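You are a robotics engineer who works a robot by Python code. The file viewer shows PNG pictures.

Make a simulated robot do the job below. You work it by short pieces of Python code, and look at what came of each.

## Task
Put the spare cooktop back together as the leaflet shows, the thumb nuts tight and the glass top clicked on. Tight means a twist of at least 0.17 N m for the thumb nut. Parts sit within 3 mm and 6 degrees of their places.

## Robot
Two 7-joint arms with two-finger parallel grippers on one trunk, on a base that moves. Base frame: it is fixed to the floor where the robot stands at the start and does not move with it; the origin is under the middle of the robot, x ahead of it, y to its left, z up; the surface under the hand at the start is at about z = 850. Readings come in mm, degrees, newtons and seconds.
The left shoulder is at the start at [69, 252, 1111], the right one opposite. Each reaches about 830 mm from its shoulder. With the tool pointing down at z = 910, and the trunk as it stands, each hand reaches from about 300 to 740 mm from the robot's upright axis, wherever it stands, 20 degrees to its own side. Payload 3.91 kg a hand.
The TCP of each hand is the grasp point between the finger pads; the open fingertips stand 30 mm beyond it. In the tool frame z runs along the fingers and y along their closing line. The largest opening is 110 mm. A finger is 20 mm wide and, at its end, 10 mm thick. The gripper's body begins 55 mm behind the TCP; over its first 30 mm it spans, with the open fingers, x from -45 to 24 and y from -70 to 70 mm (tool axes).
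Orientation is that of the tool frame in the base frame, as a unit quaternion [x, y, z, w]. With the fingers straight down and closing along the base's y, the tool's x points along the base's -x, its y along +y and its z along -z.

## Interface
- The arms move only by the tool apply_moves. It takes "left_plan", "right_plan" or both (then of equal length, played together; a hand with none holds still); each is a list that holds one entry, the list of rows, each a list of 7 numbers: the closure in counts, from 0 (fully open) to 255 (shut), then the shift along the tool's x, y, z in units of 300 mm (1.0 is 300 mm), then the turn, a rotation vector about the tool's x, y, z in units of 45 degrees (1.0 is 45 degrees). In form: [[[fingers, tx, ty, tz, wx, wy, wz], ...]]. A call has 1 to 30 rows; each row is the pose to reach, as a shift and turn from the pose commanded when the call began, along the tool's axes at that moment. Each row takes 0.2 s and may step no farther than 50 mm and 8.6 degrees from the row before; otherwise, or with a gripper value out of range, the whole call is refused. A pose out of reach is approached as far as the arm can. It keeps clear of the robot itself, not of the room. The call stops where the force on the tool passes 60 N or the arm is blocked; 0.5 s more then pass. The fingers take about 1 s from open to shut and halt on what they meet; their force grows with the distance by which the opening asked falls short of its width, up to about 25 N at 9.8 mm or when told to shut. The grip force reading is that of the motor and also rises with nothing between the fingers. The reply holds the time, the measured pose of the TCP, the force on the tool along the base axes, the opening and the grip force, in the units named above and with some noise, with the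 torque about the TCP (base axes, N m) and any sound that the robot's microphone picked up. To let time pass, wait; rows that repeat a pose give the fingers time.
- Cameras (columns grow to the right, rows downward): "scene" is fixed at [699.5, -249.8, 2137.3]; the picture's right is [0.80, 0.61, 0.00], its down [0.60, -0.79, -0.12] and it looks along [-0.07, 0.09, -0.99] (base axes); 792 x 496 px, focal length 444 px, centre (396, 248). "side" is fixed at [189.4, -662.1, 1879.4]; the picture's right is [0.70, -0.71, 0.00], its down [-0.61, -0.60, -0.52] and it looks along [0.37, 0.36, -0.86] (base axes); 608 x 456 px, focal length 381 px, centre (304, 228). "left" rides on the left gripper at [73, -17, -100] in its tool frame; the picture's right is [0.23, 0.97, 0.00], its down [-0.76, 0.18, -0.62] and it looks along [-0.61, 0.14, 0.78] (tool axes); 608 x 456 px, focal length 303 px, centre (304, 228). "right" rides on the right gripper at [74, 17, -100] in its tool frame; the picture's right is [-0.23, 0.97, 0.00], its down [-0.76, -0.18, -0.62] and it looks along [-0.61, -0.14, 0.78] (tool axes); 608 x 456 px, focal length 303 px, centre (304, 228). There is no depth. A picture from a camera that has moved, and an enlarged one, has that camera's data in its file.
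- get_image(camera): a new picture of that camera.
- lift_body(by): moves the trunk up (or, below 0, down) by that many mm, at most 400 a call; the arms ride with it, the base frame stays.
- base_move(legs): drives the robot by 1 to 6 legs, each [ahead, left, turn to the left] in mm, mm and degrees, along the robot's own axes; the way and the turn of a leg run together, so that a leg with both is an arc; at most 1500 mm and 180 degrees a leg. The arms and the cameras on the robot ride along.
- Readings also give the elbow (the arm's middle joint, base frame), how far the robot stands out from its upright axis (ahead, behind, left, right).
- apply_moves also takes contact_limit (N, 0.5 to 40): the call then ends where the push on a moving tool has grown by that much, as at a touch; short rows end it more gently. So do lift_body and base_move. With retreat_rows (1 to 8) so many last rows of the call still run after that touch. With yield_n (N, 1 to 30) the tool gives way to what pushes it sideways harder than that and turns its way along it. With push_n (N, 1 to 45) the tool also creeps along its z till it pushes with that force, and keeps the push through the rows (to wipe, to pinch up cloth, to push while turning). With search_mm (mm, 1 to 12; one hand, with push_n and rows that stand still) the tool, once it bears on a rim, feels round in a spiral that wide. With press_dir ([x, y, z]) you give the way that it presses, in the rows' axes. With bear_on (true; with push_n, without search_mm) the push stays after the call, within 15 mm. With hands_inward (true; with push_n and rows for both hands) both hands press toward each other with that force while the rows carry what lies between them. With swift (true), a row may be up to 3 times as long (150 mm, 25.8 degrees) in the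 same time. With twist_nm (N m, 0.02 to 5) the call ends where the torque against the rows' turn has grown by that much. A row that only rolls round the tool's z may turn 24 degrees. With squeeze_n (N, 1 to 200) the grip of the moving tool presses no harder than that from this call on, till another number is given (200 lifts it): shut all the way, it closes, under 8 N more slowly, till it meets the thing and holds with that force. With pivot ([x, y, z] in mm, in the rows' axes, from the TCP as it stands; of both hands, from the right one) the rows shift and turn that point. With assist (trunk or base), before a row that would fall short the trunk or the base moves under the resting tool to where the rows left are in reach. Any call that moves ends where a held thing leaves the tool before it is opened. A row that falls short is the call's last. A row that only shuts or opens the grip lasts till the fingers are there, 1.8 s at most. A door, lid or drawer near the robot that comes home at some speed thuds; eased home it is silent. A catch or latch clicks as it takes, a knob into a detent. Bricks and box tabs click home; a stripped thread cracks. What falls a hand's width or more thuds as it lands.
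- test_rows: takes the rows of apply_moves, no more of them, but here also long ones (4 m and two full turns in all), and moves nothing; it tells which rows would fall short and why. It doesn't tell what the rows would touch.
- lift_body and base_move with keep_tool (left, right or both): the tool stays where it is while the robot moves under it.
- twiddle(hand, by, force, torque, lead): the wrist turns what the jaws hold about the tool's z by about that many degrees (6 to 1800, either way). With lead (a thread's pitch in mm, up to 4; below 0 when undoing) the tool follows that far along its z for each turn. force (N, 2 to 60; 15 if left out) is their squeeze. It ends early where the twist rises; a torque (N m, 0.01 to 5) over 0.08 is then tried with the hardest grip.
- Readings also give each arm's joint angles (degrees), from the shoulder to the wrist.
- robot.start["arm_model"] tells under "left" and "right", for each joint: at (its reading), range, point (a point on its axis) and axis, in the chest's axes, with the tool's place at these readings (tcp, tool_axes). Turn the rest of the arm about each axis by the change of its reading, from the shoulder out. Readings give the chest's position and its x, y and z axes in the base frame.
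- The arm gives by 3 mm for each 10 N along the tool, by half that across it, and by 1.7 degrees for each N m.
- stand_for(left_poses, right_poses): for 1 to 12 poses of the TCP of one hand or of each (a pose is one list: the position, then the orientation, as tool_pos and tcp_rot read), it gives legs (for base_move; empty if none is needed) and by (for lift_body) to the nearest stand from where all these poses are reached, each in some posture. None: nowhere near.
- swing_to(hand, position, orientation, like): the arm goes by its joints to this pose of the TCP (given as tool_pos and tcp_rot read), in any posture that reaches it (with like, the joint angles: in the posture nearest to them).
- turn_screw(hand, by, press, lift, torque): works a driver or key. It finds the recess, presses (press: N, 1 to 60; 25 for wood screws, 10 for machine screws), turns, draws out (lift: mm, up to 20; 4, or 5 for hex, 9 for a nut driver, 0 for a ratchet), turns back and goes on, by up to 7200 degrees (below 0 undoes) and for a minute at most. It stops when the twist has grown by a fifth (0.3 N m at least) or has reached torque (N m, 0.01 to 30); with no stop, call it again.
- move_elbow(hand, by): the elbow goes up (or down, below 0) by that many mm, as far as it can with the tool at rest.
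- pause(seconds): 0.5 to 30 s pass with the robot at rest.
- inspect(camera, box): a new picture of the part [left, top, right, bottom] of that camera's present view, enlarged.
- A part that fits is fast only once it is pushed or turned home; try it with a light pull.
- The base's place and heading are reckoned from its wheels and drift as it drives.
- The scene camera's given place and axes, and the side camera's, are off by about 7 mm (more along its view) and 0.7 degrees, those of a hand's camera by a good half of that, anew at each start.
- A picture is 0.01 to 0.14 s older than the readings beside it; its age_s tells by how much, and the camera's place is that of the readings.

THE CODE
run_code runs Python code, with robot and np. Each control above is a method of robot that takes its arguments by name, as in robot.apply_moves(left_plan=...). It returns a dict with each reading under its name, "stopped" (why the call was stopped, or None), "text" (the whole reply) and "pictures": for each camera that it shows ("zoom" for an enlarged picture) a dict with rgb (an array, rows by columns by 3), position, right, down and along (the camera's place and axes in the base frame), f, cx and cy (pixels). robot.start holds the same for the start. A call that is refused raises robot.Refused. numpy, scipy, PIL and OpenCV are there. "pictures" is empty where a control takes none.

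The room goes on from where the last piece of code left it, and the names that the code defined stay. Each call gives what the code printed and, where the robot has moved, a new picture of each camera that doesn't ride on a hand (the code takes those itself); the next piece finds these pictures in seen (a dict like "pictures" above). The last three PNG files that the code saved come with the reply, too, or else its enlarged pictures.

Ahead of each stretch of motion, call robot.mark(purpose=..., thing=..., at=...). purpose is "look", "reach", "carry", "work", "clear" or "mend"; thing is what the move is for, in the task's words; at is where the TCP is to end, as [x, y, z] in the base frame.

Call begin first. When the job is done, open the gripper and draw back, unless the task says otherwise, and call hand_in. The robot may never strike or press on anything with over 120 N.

Request:
begin()

```text
The code runs in /workdir/runs/start0.
time: 0.0
left_tool_pos: [432.1, 11.6, 1158.9]
left_tcp_rot: [-0.001, 1.0, 0.0, 0.001]
left_ft_force: [0.5, -0.6, -0.4]
left_torque: [-0.01, -0.01, -0.01]
left_width: 109.7
left_grip_force: 0.1
left_joint angles: [150.2, 13.9, -87.5, 89.9, -59.4, 99.3, -100.7]
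left_elbow: [352.2, 301.7, 1285.9]
right_tool_pos: [318.4, -291.7, 1165.1]
right_tcp_rot: [0.0, 1.0, 0.0, 0.0]
right_ft_force: [0.3, -0.4, -0.5]
right_torque: [-0.01, -0.02, -0.01]
right_width: 110.0
right_grip_force: 0.1
right_joint angles: [29.6, 129.1, 32.9, 124.4, 139.8, -90.0, 46.1]
right_elbow: [92.7, -499.0, 1332.5]
trunk travel left (down, up): [-375.0, 139.0]
robot x, y, heading: [3.7, -0.4, 0.0]
stands out: [477.0, 300.0, 363.0, 580.0]
chest position: [51.5, -0.2, 1119.7]
chest axes: [[0.8749, 0.0, -0.4843], [0.0, 1.0, 0.0], [0.4843, 0.0, 0.8749]]
at 0 s; pictures: scene, side
```

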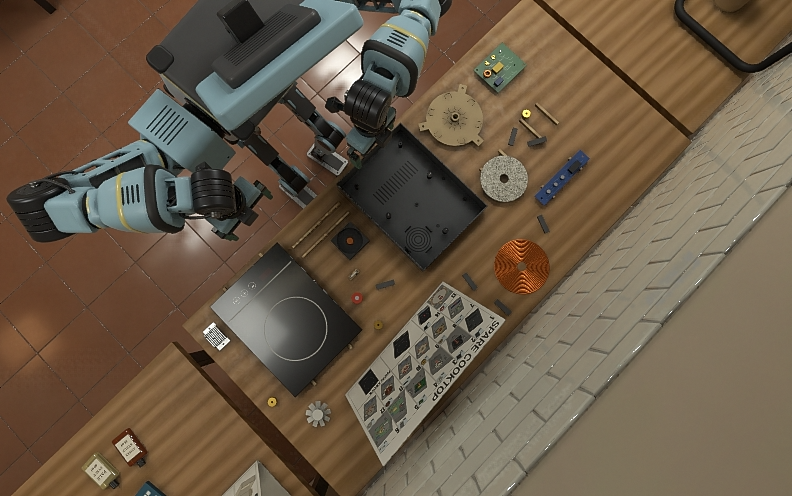

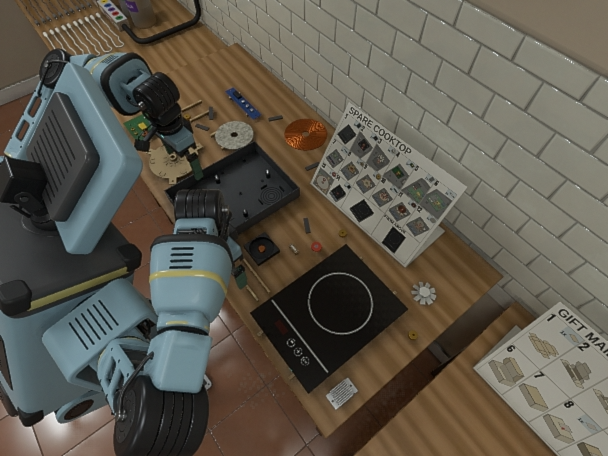

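```python
from PIL import Image
import json
print(robot.start.keys())
print(robot.start['arm_model'])
def save(p,name): Image.fromarray(p['rgb']).save(name)
r=robot.inspect(camera='side',box=[300,95,475,270]); save(r['pictures']['zoom'],'a.png'); print(r['pictures']['zoom']['rgb'].shape)
r=robot.inspect(camera='scene',box=[335,275,515,475]); save(r['pictures']['zoom'],'b.png')
print(r['text'])
```

```text
dict_keys(['stopped', 'text', 'time', 'left_tool_pos', 'left_tcp_rot', 'left_ft_force', 'left_torque', 'left_width', 'left_grip_force', 'left_joint angles', 'left_elbow', 'right_tool_pos', 'right_tcp_rot', 'right_ft_force', 'right_torque', 'right_width', 'right_grip_force', 'right_joint angles', 'right_elbow', 'trunk travel left (down, up)', 'robot x, y, heading', 'stands out', 'chest position', 'chest axes', 'pictures', 'arm_model'])
{'left': {'at': [150.2, 13.87, -87.53, 89.9, -59.4, 99.28, -100.66], 'range': [[-66.0, 170.0], [-23.0, 147.0], [-147.0, 147.0], [2.0, 144.0], [-164.0, 164.0], [-115.0, 115.0], [-172.0, 172.0]], 'point': [[20.0, 182.0, 0.0], [20.0, 252.0, 0.0], [68.2, 275.9, 84.1], [183.0, 302.7, 287.2], [205.6, 214.6, 335.2], [222.9, 12.1, 383.4], [249.5, 12.1, 335.3]], 'axis': [[0.0, -1.0, 0.0], [-0.8677, 0.0, 0.497], [-0.4825, -0.2398, -0.8424], [0.8721, -0.0418, -0.4876], [-0.0825, 0.9695, -0.2308], [0.8592, 0.1865, 0.4765], [-0.4851, 0.0005, 0.8745]], 'slides': [False, False, False, False, False, False, False], 'tcp': [315.0, 12.0, 217.2], 'tool_axes': [[-0.8745, -0.0016, -0.4851], [-0.0011, 1.0, -0.0012], [0.4851, -0.0005, -0.8745]]}, 'right': {'at': [29.64, 129.07, 32.92, 124.39, 139.8, -90.0, 46.14], 'range': [[-66.0, 170.0], [-23.0, 147.0], [-147.0, 147.0], [2.0, 144.0], [-164.0, 164.0], [-115.0, 115.0], [-172.0, 172.0]], 'point': [[20.0, -182.0,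 0.0], [20.0, -252.0, 0.0], [-11.1, -329.5, 54.7], [-68.1, -500.1, 205.8], [-7.5, -442.6, 265.6], [119.1, -292.0, 335.8], [145.8, -292.0, 287.6]], 'axis': [[0.0, -1.0, 0.0], [-0.8691, 0.0, -0.4946], [-0.3118, -0.7763, 0.5478], [-0.7947, 0.5291, 0.2975], [0.6059, 0.7212, 0.3358], [0.6308, -0.6927, 0.3496], [0.4848, 0.0, -0.8746]], 'slides': [False, False, False, False, False, False, False], 'tcp': [211.2, -292.0, 169.6], 'tool_axes': [[-0.8746, -0.0003, -0.4848], [-0.0002, 1.0, -0.0001], [0.4848, 0.0, -0.8746]]}}
(456, 608, 3)
2.48 times; it has an f, cx and cy of its own
at 0 s; pictures: a.png, b.png
```

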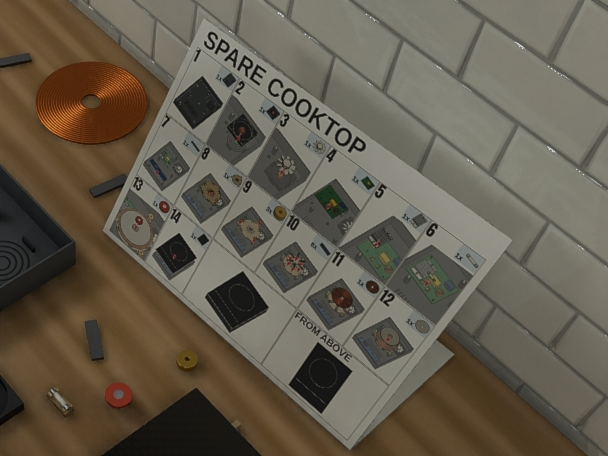

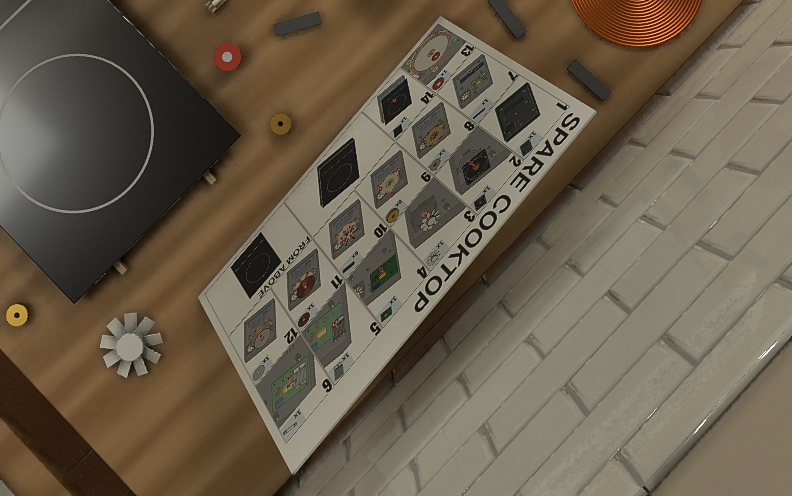

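```python
import cv2
S=robot.start['pictures']
for k,v in S.items(): print(k,{a:b for a,b in v.items() if a!='rgb'})
def proj(p,P):
    P=np.asarray(P,float); d=P-np.array(p['position'])
    z=d@np.array(p['along']); return np.stack([p['cx']+p['f']*(d@np.array(p['right']))/z, p['cy']+p['f']*(d@np.array(p['down']))/z],-1)
def ray(p,u,v):
    d=np.array(p['along'])+np.array(p['right'])*(u-p['cx'])/p['f']+np.array(p['down'])*(v-p['cy'])/p['f']
    return np.array(p['position'],float),d/np.linalg.norm(d)
def onz(p,u,v,z):
    o,d=ray(p,u,v); return o+d*(z-o[2])/d[2]
def tri(rays):
    A=np.zeros((3,3));b=np.zeros(3)
    for o,d in rays:
        M=np.eye(3)-np.outer(d,d);A+=M;b+=M@o
    P=np.linalg.solve(A,b)
    return P,[np.linalg.norm(np.cross(P-o,d)) for o,d in rays]
def zoom(cam,box):
    return robot.inspect(camera=cam,box=[int(b) for b in box])['pictures']['zoom']
za=zoom('side',[300,95,475,270]); zb=zoom('scene',[335,275,515,475])
ca=[(203,18),(512,238),(352,450),(103,232)]
cb=[(597,112),(293,474),(198,297),(441,16)]
LC=[]
for a,b in zip(ca,cb):
    P,e=tri([ray(za,*a),ray(zb,*b)]); print(P,e); LC.append(P)
```

```text
scene {'position': array([ 699.5, -249.8, 2137.3]), 'right': array([0.7951, 0.6064, 0.    ]), 'down': array([ 0.6024, -0.7898, -0.1158]), 'along': array([-0.0702,  0.0921, -0.9933]), 'f': 444.5, 'cx': 396.0, 'cy': 248.0, 'age_s': 0.095}
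right {'position': array([ 243.8, -274.7, 1267.4]), 'right': array([ 0.2268,  0.974 , -0.0012]), 'down': array([ 0.7614, -0.1765,  0.6238]), 'along': array([ 0.6074, -0.1423, -0.7816]), 'f': 302.6, 'cx': 304.0, 'cy': 228.0, 'age_s': 0.1}
left {'position': array([ 359.2,   -5.2, 1257.8]), 'right': array([-0.2289,  0.9734, -0.001 ]), 'down': array([0.7606, 0.1796, 0.6238]), 'along': array([ 0.6074,  0.142 , -0.7816]), 'f': 302.6, 'cx': 304.0, 'cy': 228.0, 'age_s': 0.115}
side {'position': array([ 189.4, -662.1, 1879.4]), 'right': array([ 0.703 , -0.7112,  0.    ]), 'down': array([-0.6095, -0.6025, -0.5153]), 'along': array([ 0.3665,  0.3623, -0.857 ]), 'f': 381.2, 'cx': 304.0, 'cy': 228.0, 'age_s': 0.108}
[ 923.95059241 -129.47026952 1108.41154233] [np.float64(5.784797835698162), np.float64(5.784797835698405)]
[ 893.66433685 -548.62826626 1116.41739818] [np.float64(5.596609592092479), np.float64(5.5966095920923395)]
[ 744.13728657 -542.16033178  855.5543686 ] [np.float64(3.9906294627747863), np.float64(3.9906294627745096)]
[ 773.26184864 -121.53508814  846.20077808] [np.float64(4.401355912042334), np.float64(4.401355912042214)]
at 0 s; pictures: 004_zoom.png, 005_zoom.png
```

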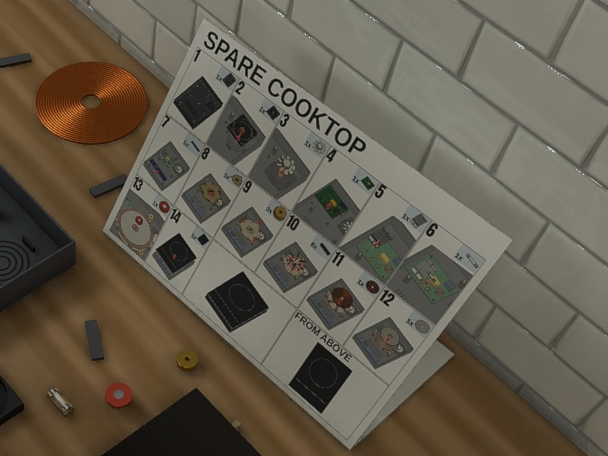

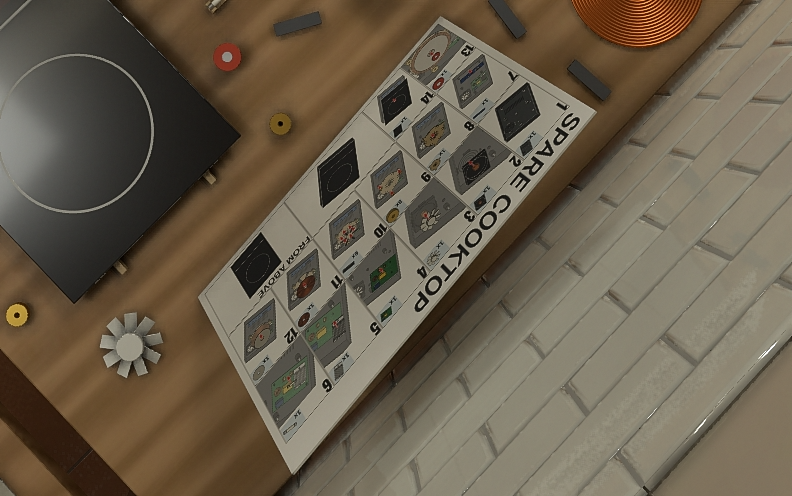

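```python
def mosaic(cam,box,k=6,tile=None):
    W,H={'scene':(792,496)}.get(cam,(608,456))
    x0,y0,x1,y1=box
    out=np.zeros(((y1-y0)*k,(x1-x0)*k,3),np.uint8)
    tw,th=W//k-2,H//k-2
    base=robot.get_image(camera=cam)['pictures'][cam]
    for ty in range(y0,y1,th-6):
        for tx in range(x0,x1,tw-6):
            a=max(0,min(tx-2,W-tw));b=max(0,min(ty-2,H-th))
            z=zoom(cam,[a,b,a+tw,b+th])
            s=z['f']/base['f']
            # map: mosaic px -> base px -> zoom px
            M=np.array([[s/k,0,(x0-base['cx'])*s+z['cx']+0.5*s/k-0.5],[0,s/k,(y0-base['cy'])*s+z['cy']+0.5*s/k-0.5]])
            w=cv2.warpAffine(z['rgb'],M,(out.shape[1],out.shape[0]),flags=cv2.INTER_LINEAR|cv2.WARP_INVERSE_MAP)
            m=cv2.warpAffine(np.full(z['rgb'].shape[:2],255,np.uint8),M,(out.shape[1],out.shape[0]),flags=cv2.INTER_LINEAR|cv2.WARP_INVERSE_MAP)==255
            out[m]=w[m]
    p=dict(base);p['rgb']=out;p['f']=base['f']*k;p['cx']=(base['cx']-x0)*k;p['cy']=(base['cy']-y0)*k
    return p
ml=mosaic('side',[300,95,475,270])
def conv(p,q,uv):
    s=q['f']/p['f']; return ((uv[0]-p['cx'])*s+q['cx'],(uv[1]-p['cy'])*s+q['cy'])
src=np.float32([conv(za,ml,c) for c in ca]); dst=np.float32([(0,0),(1680,0),(1680,1200),(0,1200)])
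leaf=cv2.warpPerspective(ml['rgb'],cv2.getPerspectiveTransform(src,dst),(1680,1200),flags=cv2.INTER_CUBIC)
Image.fromarray(leaf).save('leaf.png')
save(robot.get_image(camera='left')['pictures']['left'],'l.png')
save(robot.get_image(camera='right')['pictures']['right'],'r.png')
```

```text
at 0 s; pictures: leaf.png, l.png, r.png
```

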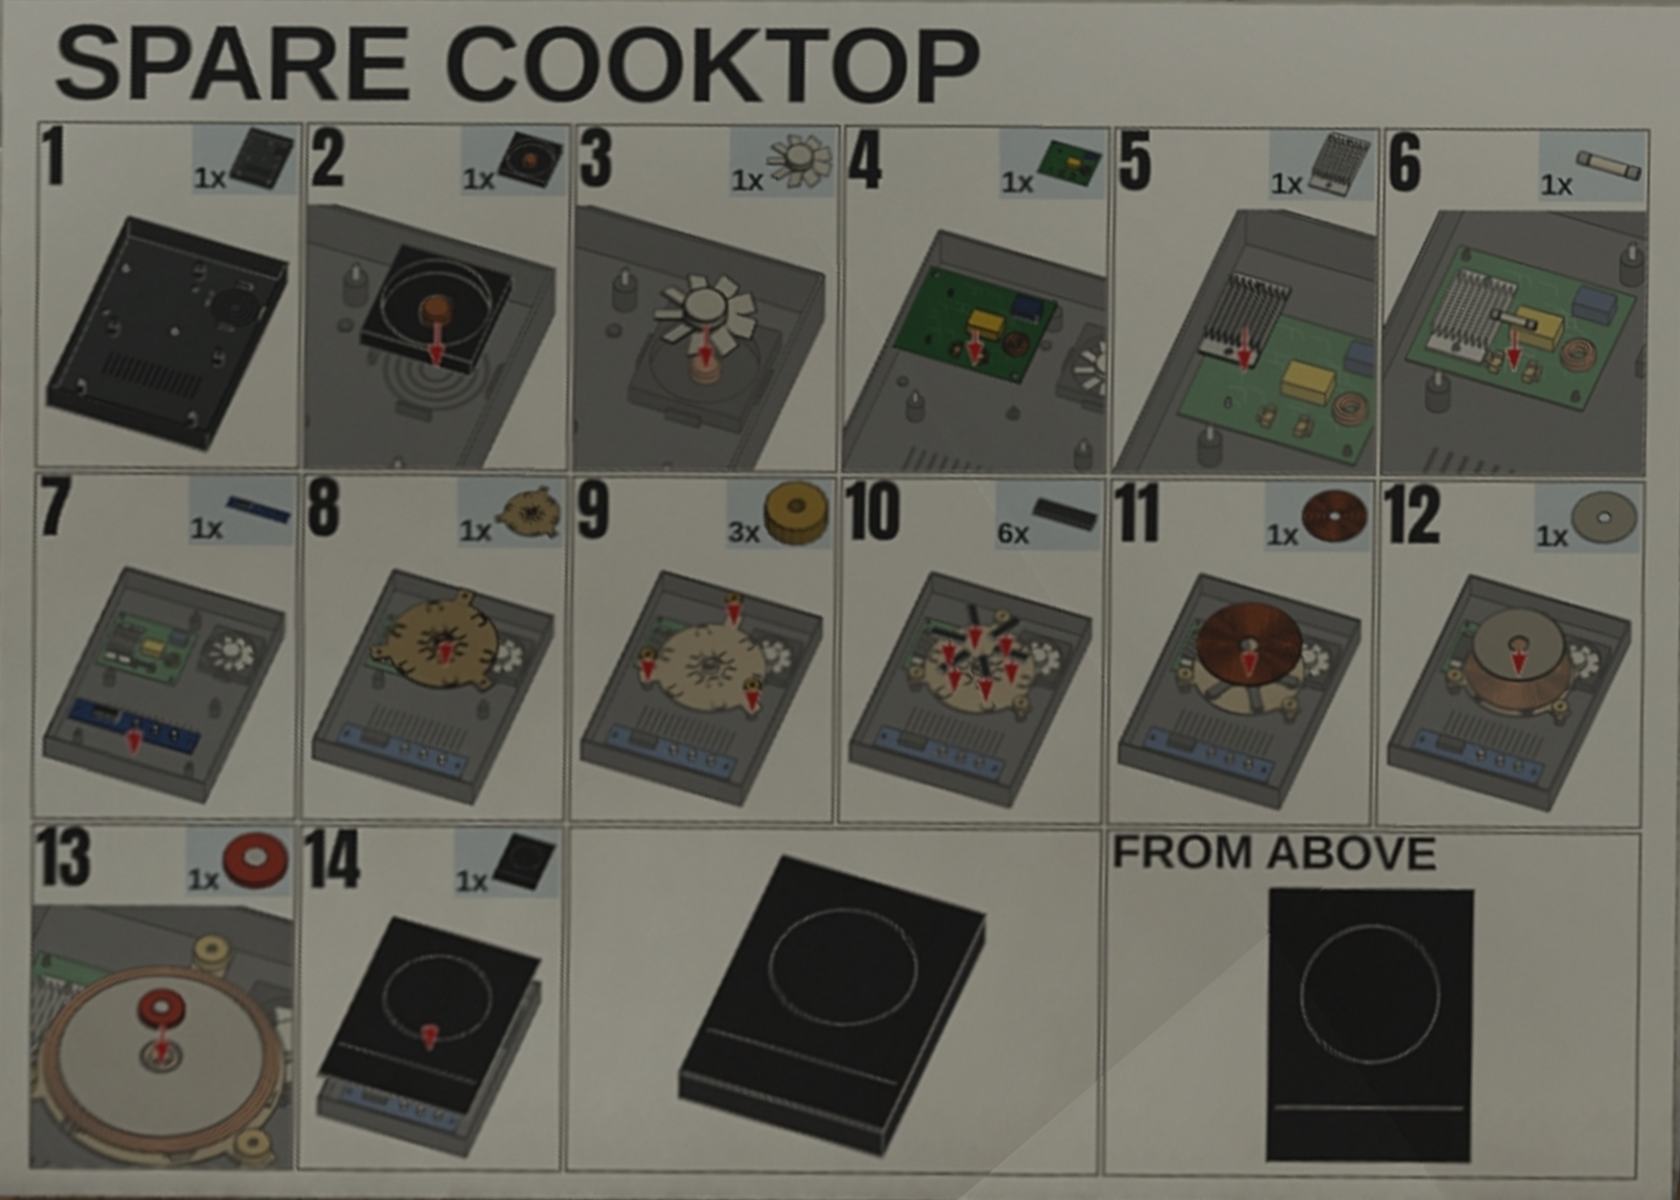

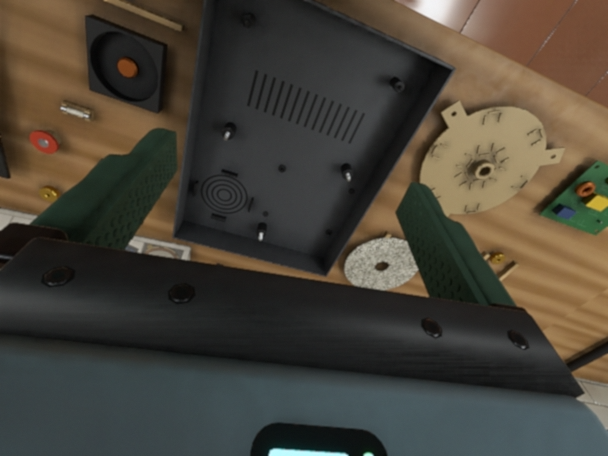

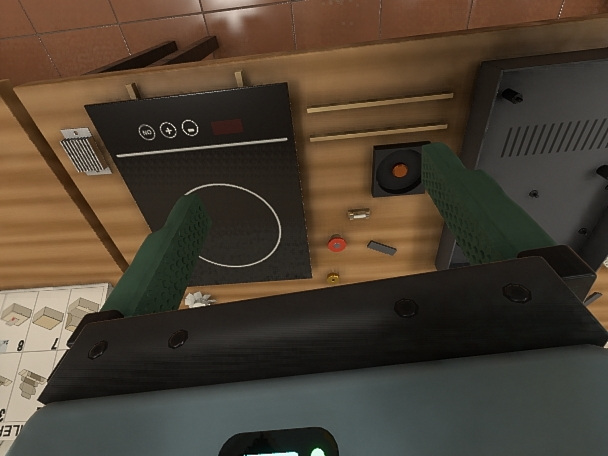

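```python
msc=mosaic('scene',[170,25,620,450])
msd=mosaic('side',[110,70,460,420])
def ortho(p,x0,x1,y0,y1,z,s=2.0,grid=50,name=None,gain=1.0):
    # picture: up = +x, left = +y
    ys=np.arange(y1,y0,-1/s); xs=np.arange(x1,x0,-1/s)
    Y,X=np.meshgrid(ys,xs); P=np.stack([X,Y,np.full_like(X,z)],-1)
    uv=proj(p,P).astype(np.float32)
    im=cv2.remap(p['rgb'],uv[...,0]-0.5,uv[...,1]-0.5,cv2.INTER_CUBIC)
    if gain!=1.0: im=(255*(im/255.)**(1/gain)).astype(np.uint8)
    im=np.ascontiguousarray(im)
    if grid:
        for x in np.arange(np.ceil(x0/grid)*grid,x1,grid):
            r=int((x1-x)*s); cv2.line(im,(0,r),(8,r),(255,255,0),1); cv2.putText(im,str(int(x)),(10,r+4),0,0.4,(255,255,0),1)
            for y in np.arange(np.ceil(y0/grid)*grid,y1,grid):
                c=int((y1-y)*s); cv2.drawMarker(im,(c,r),(0,255,255),cv2.MARKER_CROSS,5,1)
        for y in np.arange(np.ceil(y0/grid)*grid,y1,grid):
            c=int((y1-y)*s); cv2.line(im,(c,0),(c,8),(255,255,0),1); cv2.putText(im,str(int(y)),(c-12,20),0,0.4,(255,255,0),1)
    if name: Image.fromarray(im).save(name)
    return im
_=ortho(msc,300,950,-150,600,850,2.2,name='a.png',gain=1.4)
_=ortho(msc,300,950,-800,-50,850,2.2,name='b.png',gain=1.4)
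```

```text
at 0 s; pictures: a.png, b.png
```

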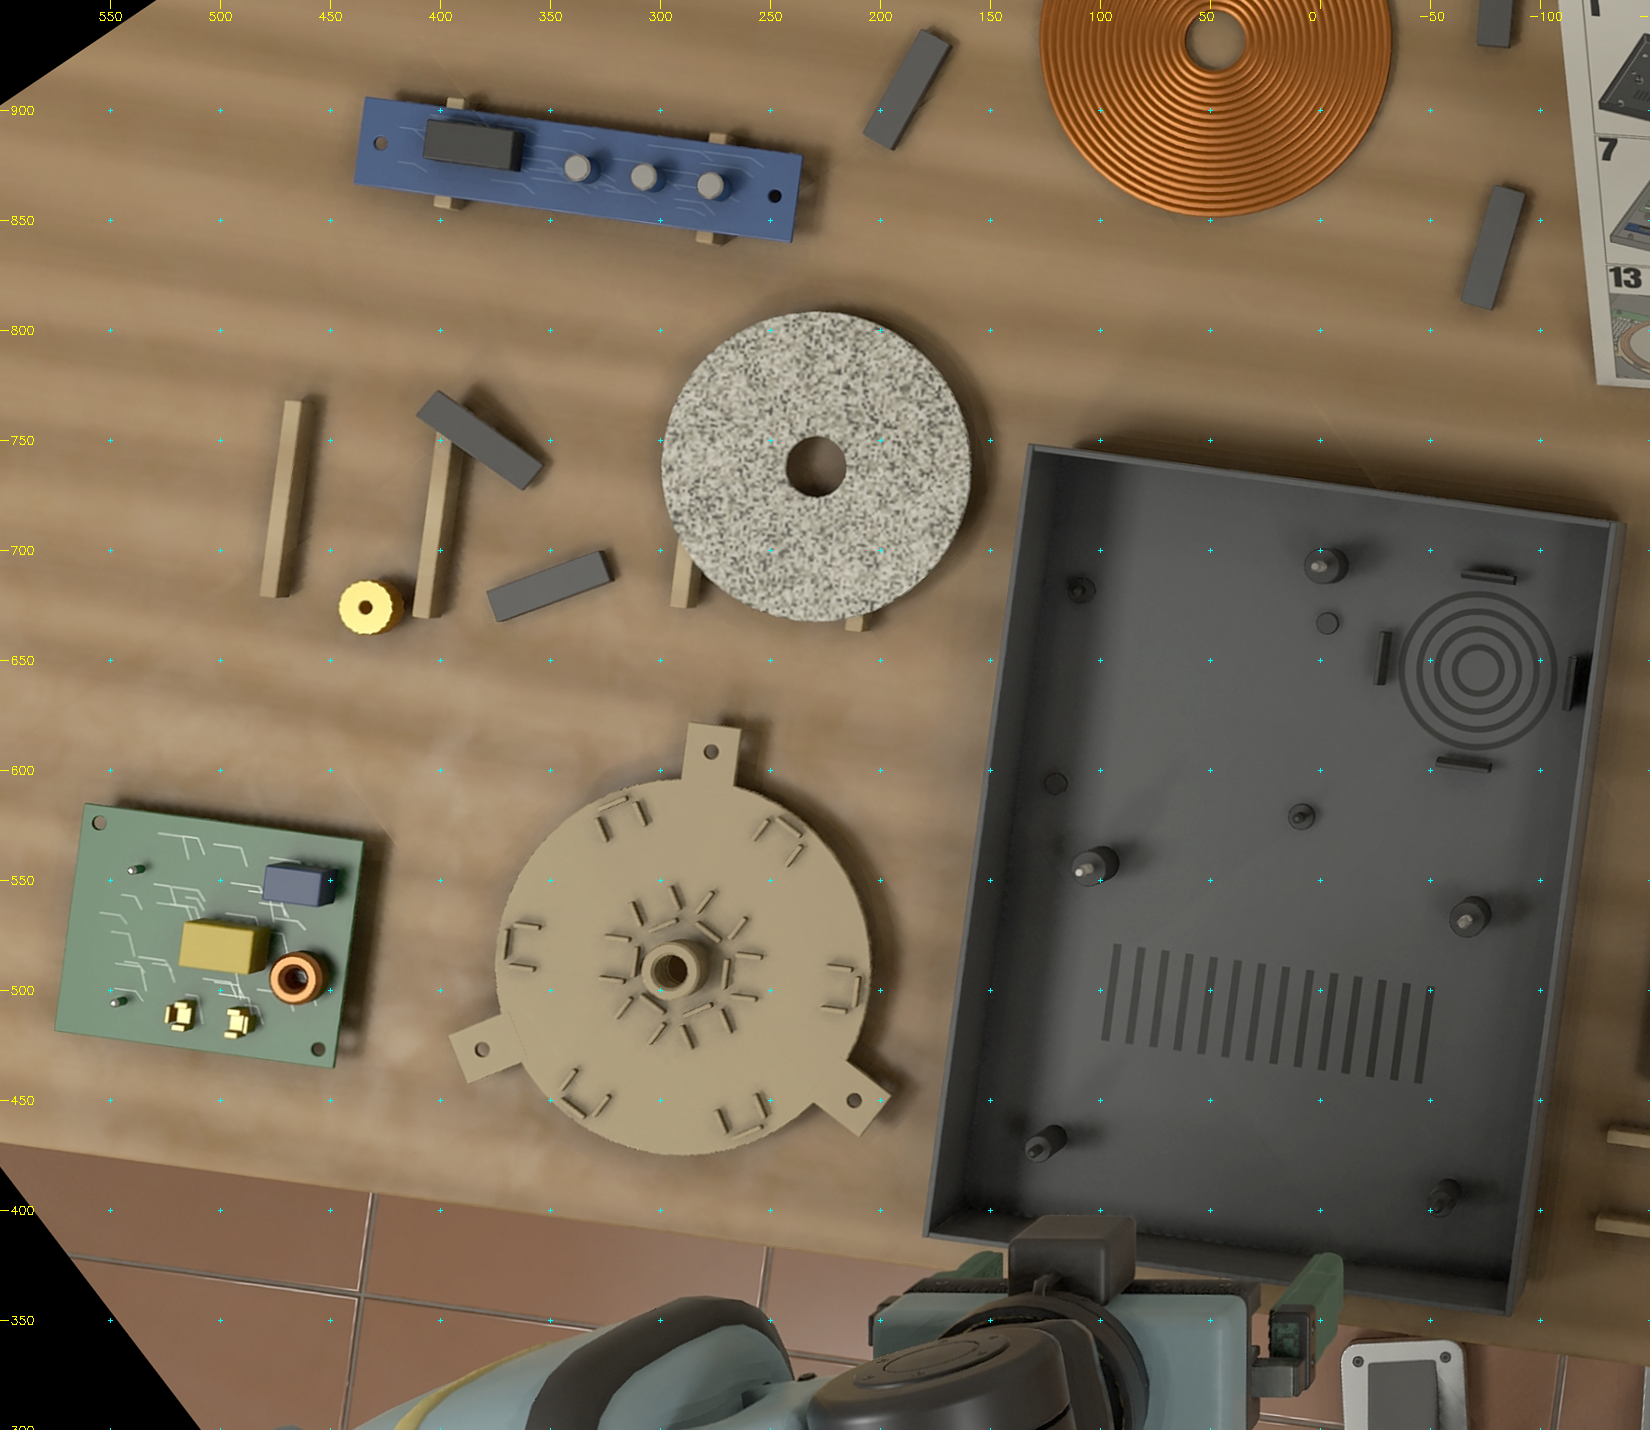

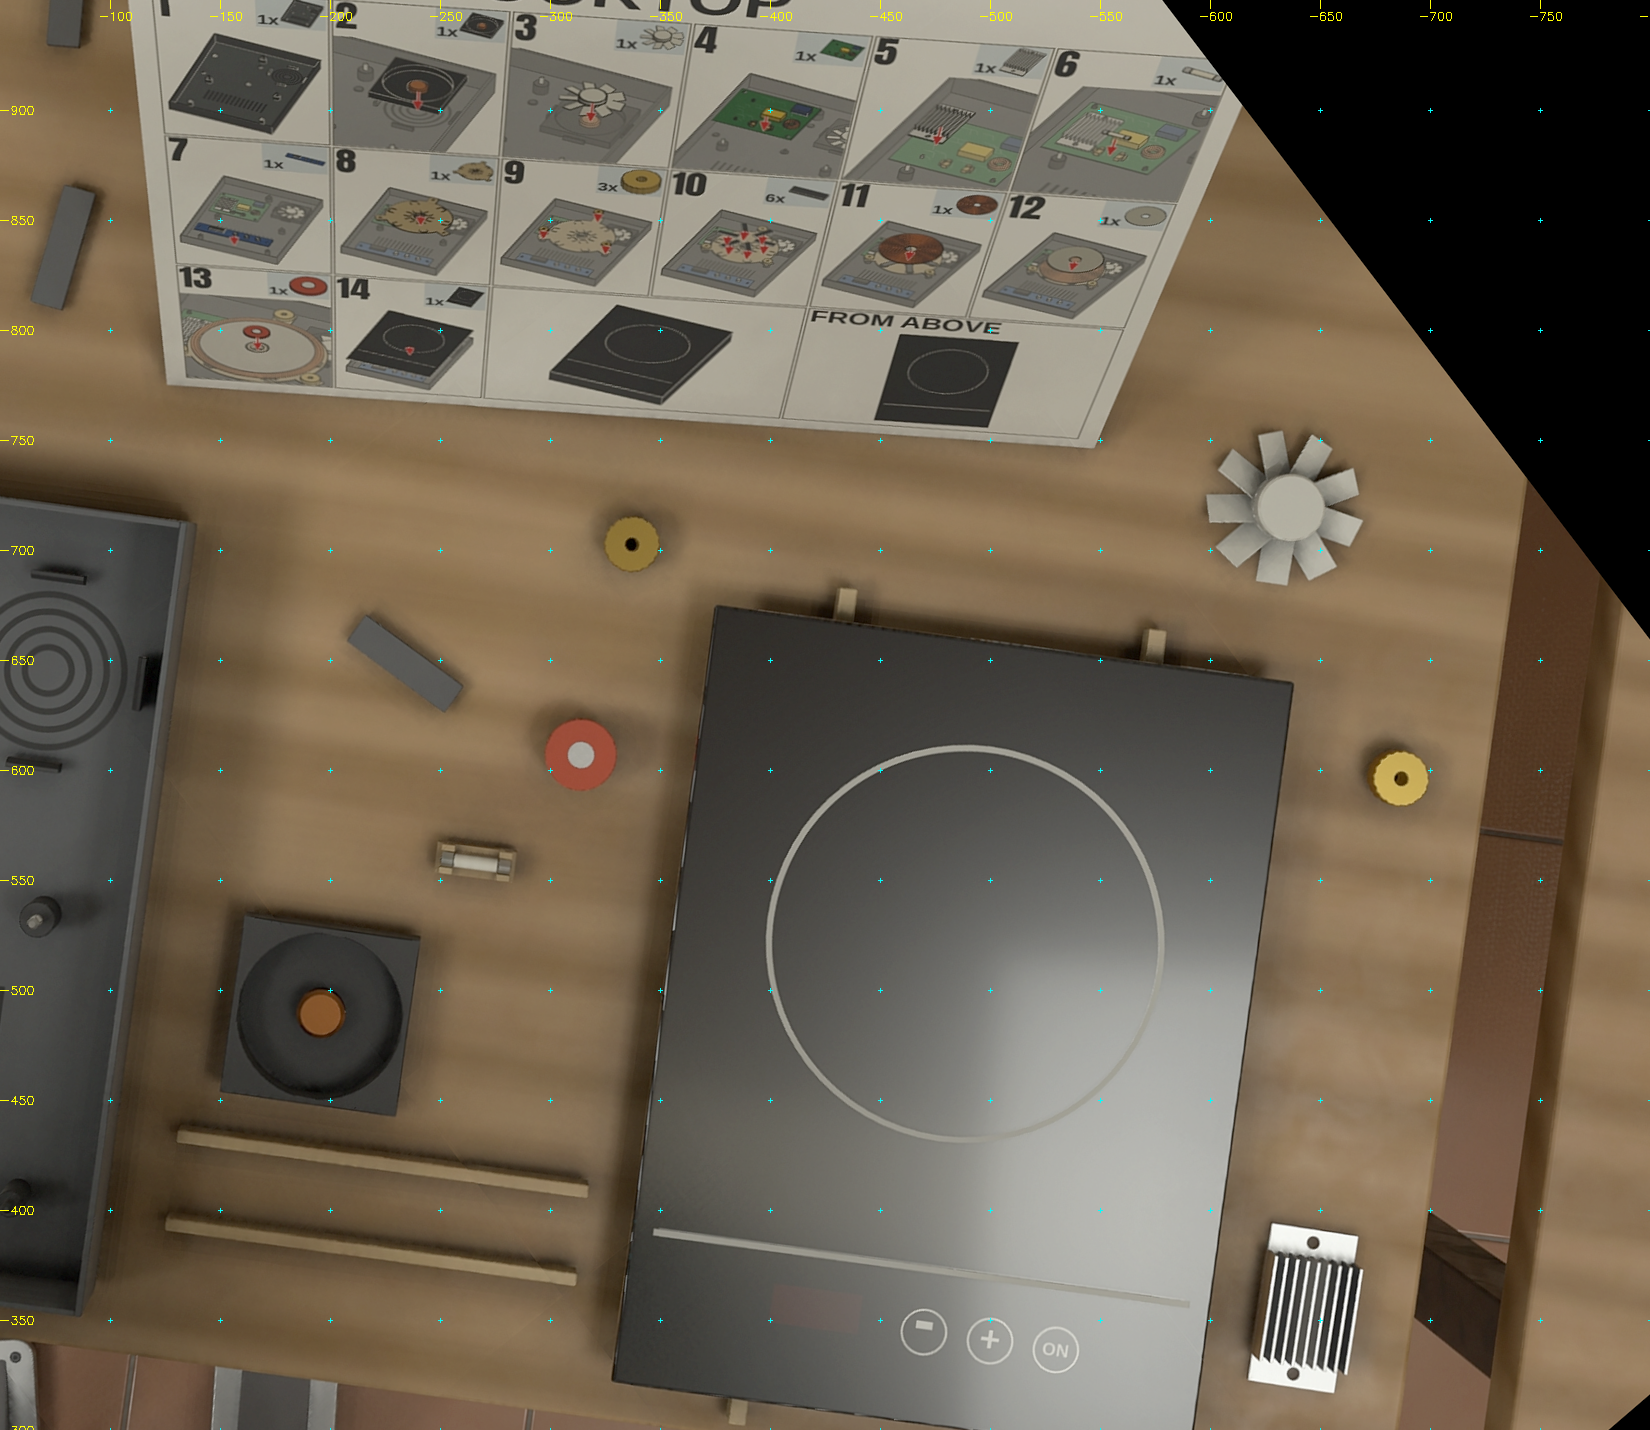

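```python
def gam(im,g=1.5): return (255*(im/255.)**(1/g)).astype(np.uint8)
def crop(p,box,name,g=1.5,k=1):
    x0,y0,x1,y1=[int(b) for b in box]
    im=gam(p['rgb'][y0:y1,x0:x1],g)
    if k!=1: im=cv2.resize(im,None,fx=k,fy=k,interpolation=cv2.INTER_CUBIC)
    Image.fromarray(im).save(name)
print(msd['rgb'].shape)
crop(msd,[0,0,1400,1100],'a.png')
crop(msd,[700,900,2100,2100],'b.png')
_=ortho(msc,750,1100,-200,500,850,2.2,name='c.png',gain=1.4)
```

```text
(2100, 2100, 3)
at 0 s; pictures: a.png, b.png, c.png
```

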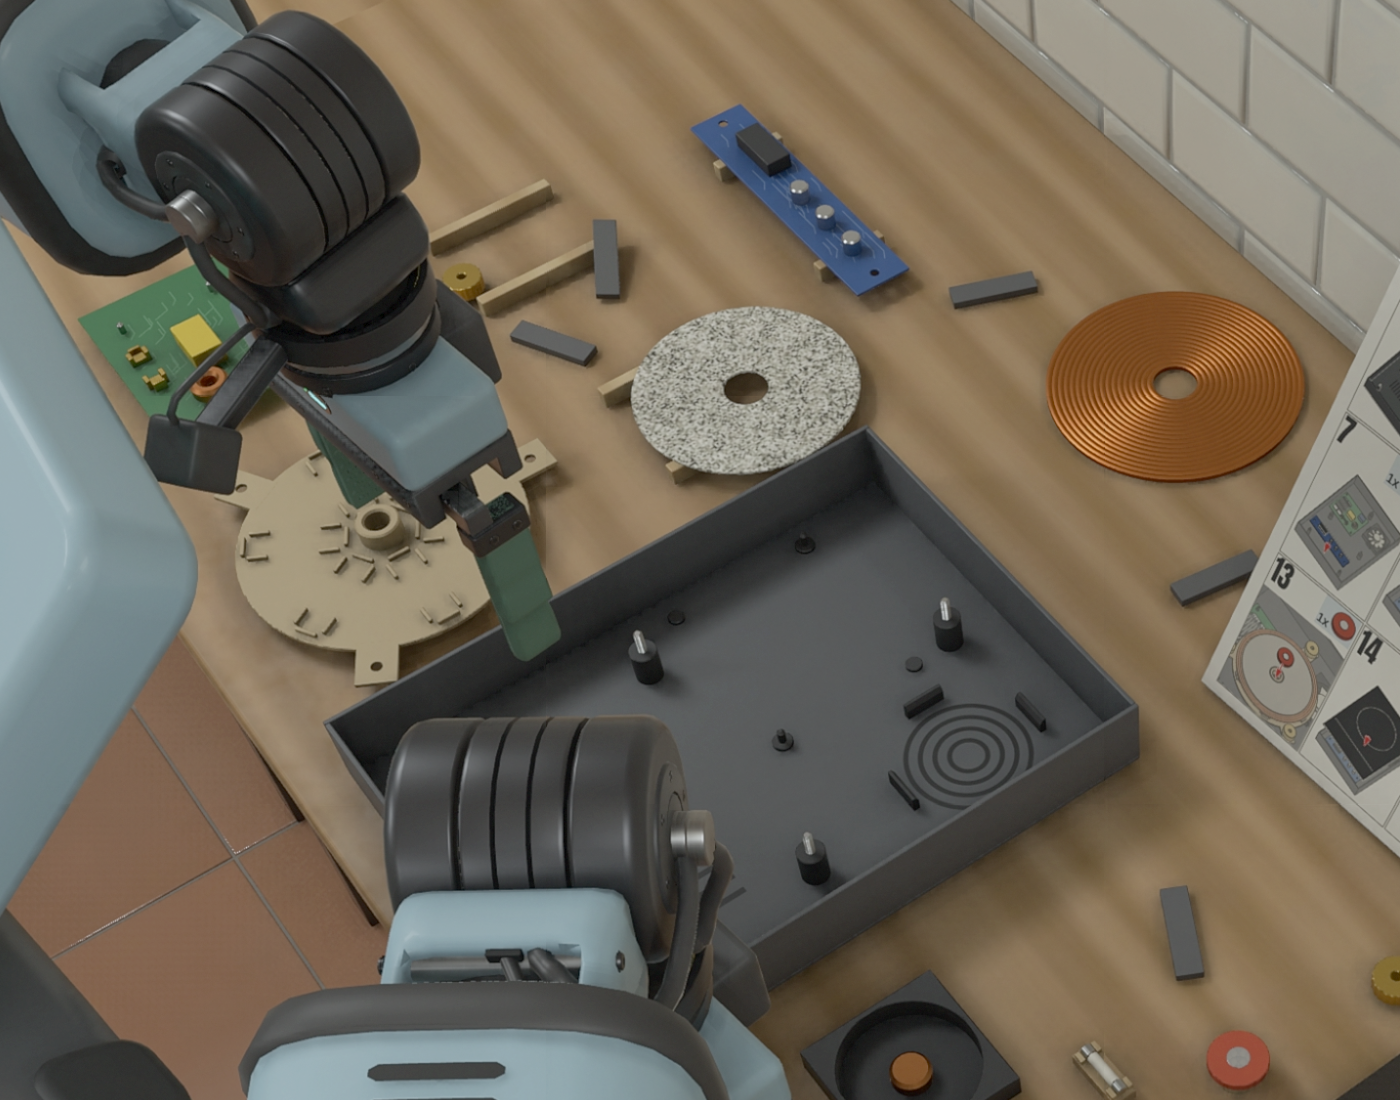

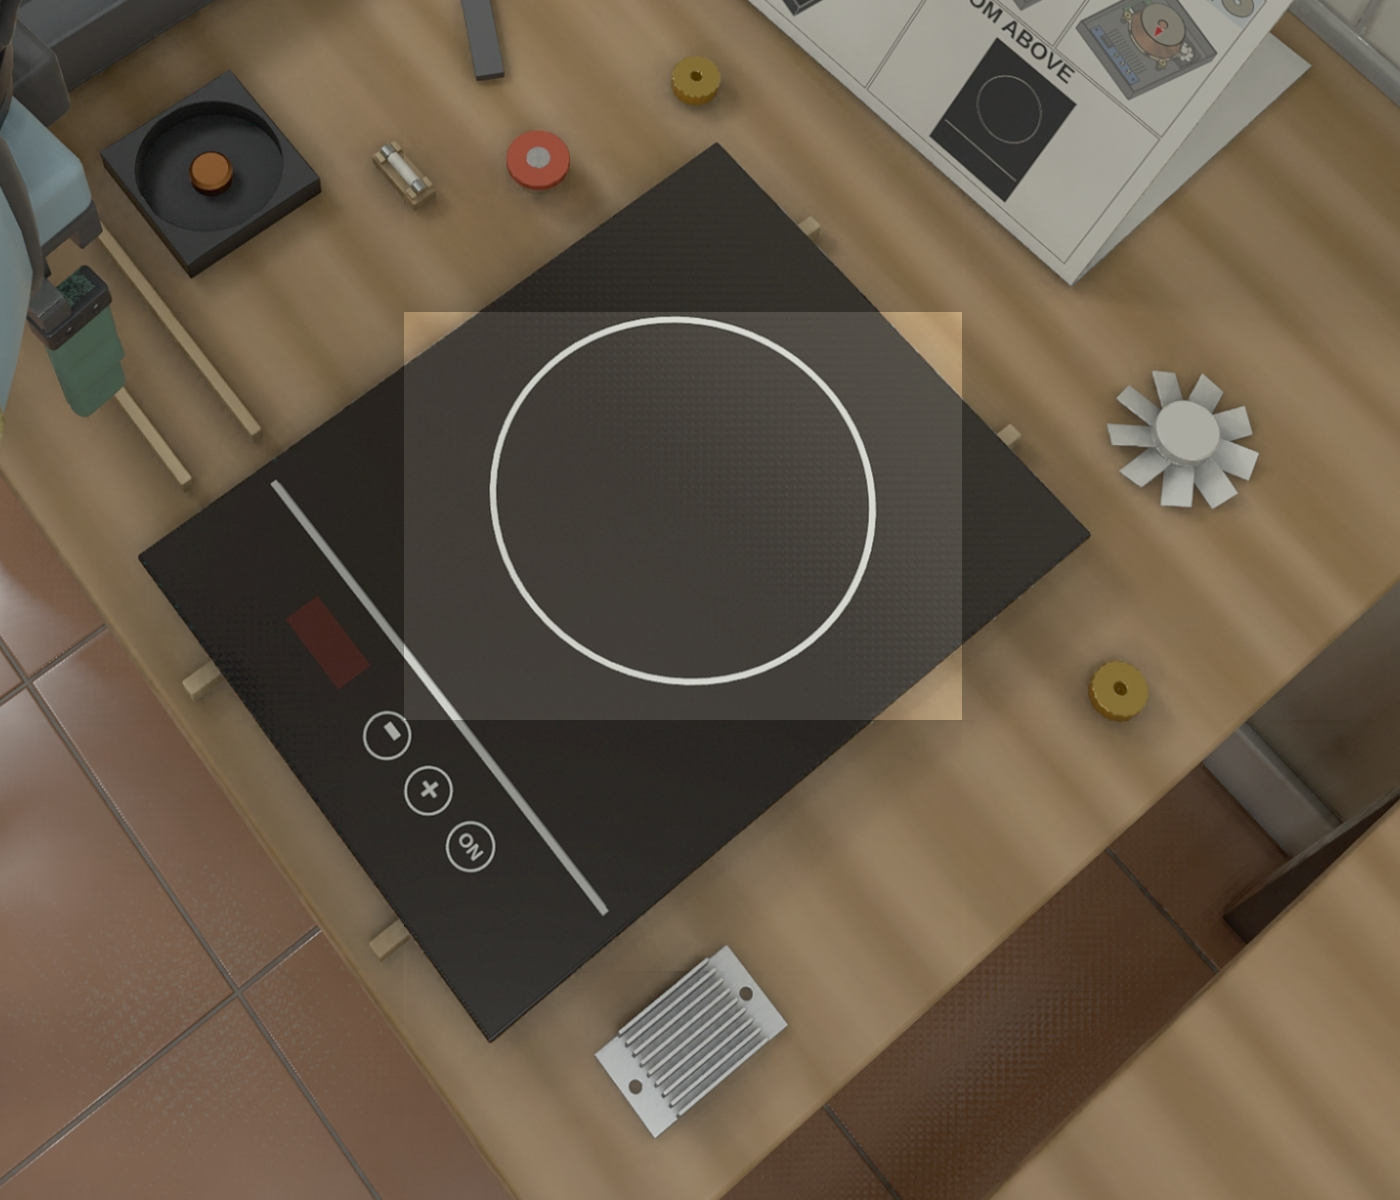

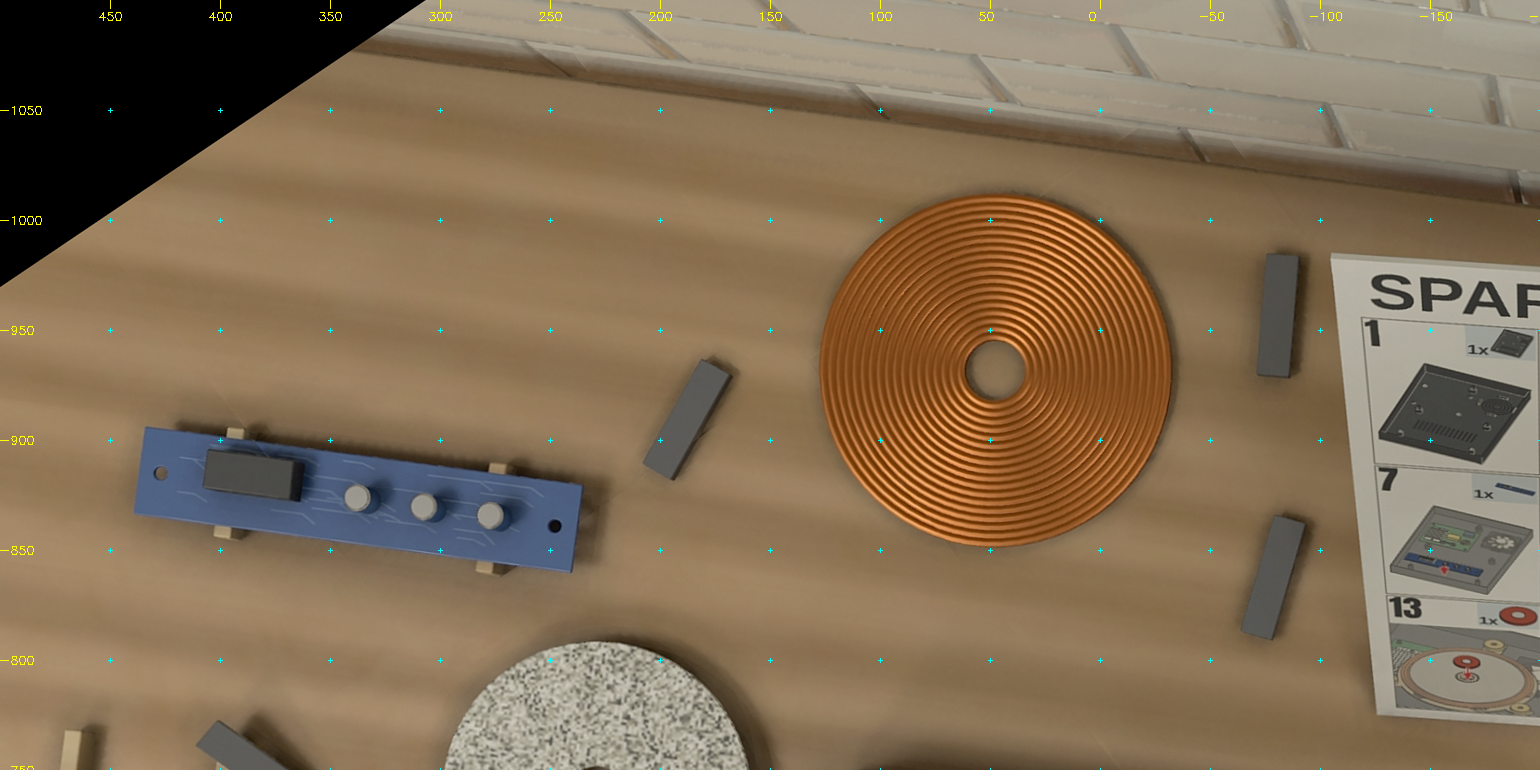

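```python
for i in range(3):
    r=robot.get_image(camera='right'); print({k:v for k,v in r.items() if k not in('pictures',)}); print({a:b for a,b in r['pictures']['right'].items() if a!='rgb'})
import inspect as _i
print([m for m in dir(robot) if not m.startswith('_')])
dn=[0,1,0,0]
for P in [(930,48,885),(955,-80,885),(875,338,890),(525,505,890),(718,-637,890),(355,-645,890),(488,-195,890),(640,-70,900),(410,30,900)]:
    for h in('left','right'):
        try:
            r=robot.stand_for(**{h+'_poses':[list(P)+dn]}); print(P,h,r['text'])
        except Exception as e: print(P,h,'ERR',e)
```

```text
{'stopped': None, 'text': 'taken', 'taken': ''}
{'position': array([ 243.8, -274.7, 1267.4]), 'right': array([ 0.2268,  0.974 , -0.0012]), 'down': array([ 0.7614, -0.1765,  0.6238]), 'along': array([ 0.6074, -0.1423, -0.7816]), 'f': 302.6, 'cx': 304.0, 'cy': 228.0, 'age_s': 0.1}
{'stopped': None, 'text': 'taken', 'taken': ''}
{'position': array([ 243.8, -274.7, 1267.4]), 'right': array([ 0.2268,  0.974 , -0.0012]), 'down': array([ 0.7614, -0.1765,  0.6238]), 'along': array([ 0.6074, -0.1423, -0.7816]), 'f': 302.6, 'cx': 304.0, 'cy': 228.0, 'age_s': 0.1}
{'stopped': None, 'text': 'taken', 'taken': ''}
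{'position': array([ 243.8, -274.7, 1267.4]), 'right': array([ 0.2268,  0.974 , -0.0012]), 'down': array([ 0.7614, -0.1765,  0.6238]), 'along': array([ 0.6074, -0.1423, -0.7816]), 'f': 302.6, 'cx': 304.0, 'cy': 228.0, 'age_s': 0.1}
['Refused', 'start']
(930, 48, 885) left legs: [[225.0, 0.0, 0.0], [0.0, 0.0, -30.0]]
by: 0.0
(930, 48, 885) right legs: [[225.0, 300.0, 0.0], [0.0, 0.0, 30.0]]
by: 0.0
(955, -80, 885) left legs: [[150.0, -75.0, 0.0], [0.0, 0.0, -60.0]]
by: 0.0
(955, -80, 885) right legs: [[150.0, 0.0, 0.0], [0.0, 0.0, 60.0]]
by: 0.0
(875, 338, 890) left legs: [[225.0, 75.0, 0.0], [0.0, 0.0, -15.0]]
by: 0.0
(875, 338, 890) right legs: [[225.0, 300.0, 0.0], [0.0, 0.0, 30.0]]
by: 0.0
(525, 505, 890) left legs: []
by: -100.0
(525, 505, 890) right legs: [[150.0, 375.0, 0.0]]
by: 0.0
(718, -637, 890) left legs: [[75.0, -375.0, 0.0], [0.0, 0.0, -60.0]]
by: 0.0
(718, -637, 890) right legs: [[225.0, -150.0, 0.0]]
by: 0.0
(355, -645, 890) left legs: [[0.0, -525.0, 0.0]]
by: 0.0
(355, -645, 890) right legs: []
by: 0.0
(488, -195, 890) left legs: [[75.0, -75.0, 0.0]]
by: 0.0
(488, -195, 890) right legs: []
by: 0.0
(640, -70, 900) left legs: [[150.0, -75.0, 0.0]]
by: 0.0
(640, -70, 900) right legs: [[75.0, 75.0, 0.0]]
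by: 0.0
(410, 30, 900) left legs: []
by: 0.0
(410, 30, 900) right legs: []
by: 0.0
at 0 s; pictures: scene, side
```

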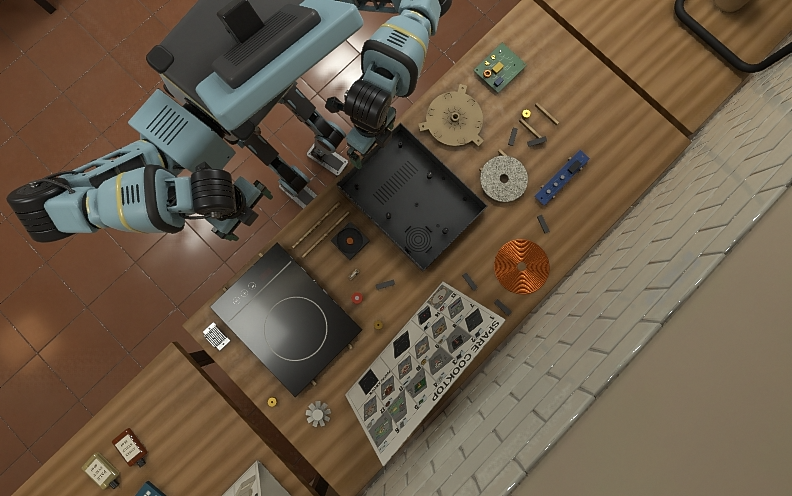

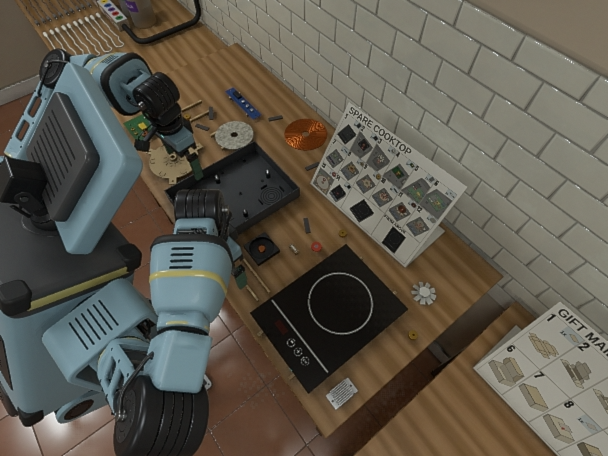

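```python
z=zoom('scene',[130,20,430,260]); Image.fromarray(gam(z['rgb'])).save('a.png')
z=zoom('side',[0,200,340,456]); Image.fromarray(gam(z['rgb'])).save('b.png')
mL=mosaic('left',[0,0,608,300],k=3); mR=mosaic('right',[0,0,608,320],k=3)
Image.fromarray(gam(np.vstack([mL['rgb'],mR['rgb']]),1.3)).save('c.png')
```

```text
at 0 s; pictures: a.png, b.png, c.png
```

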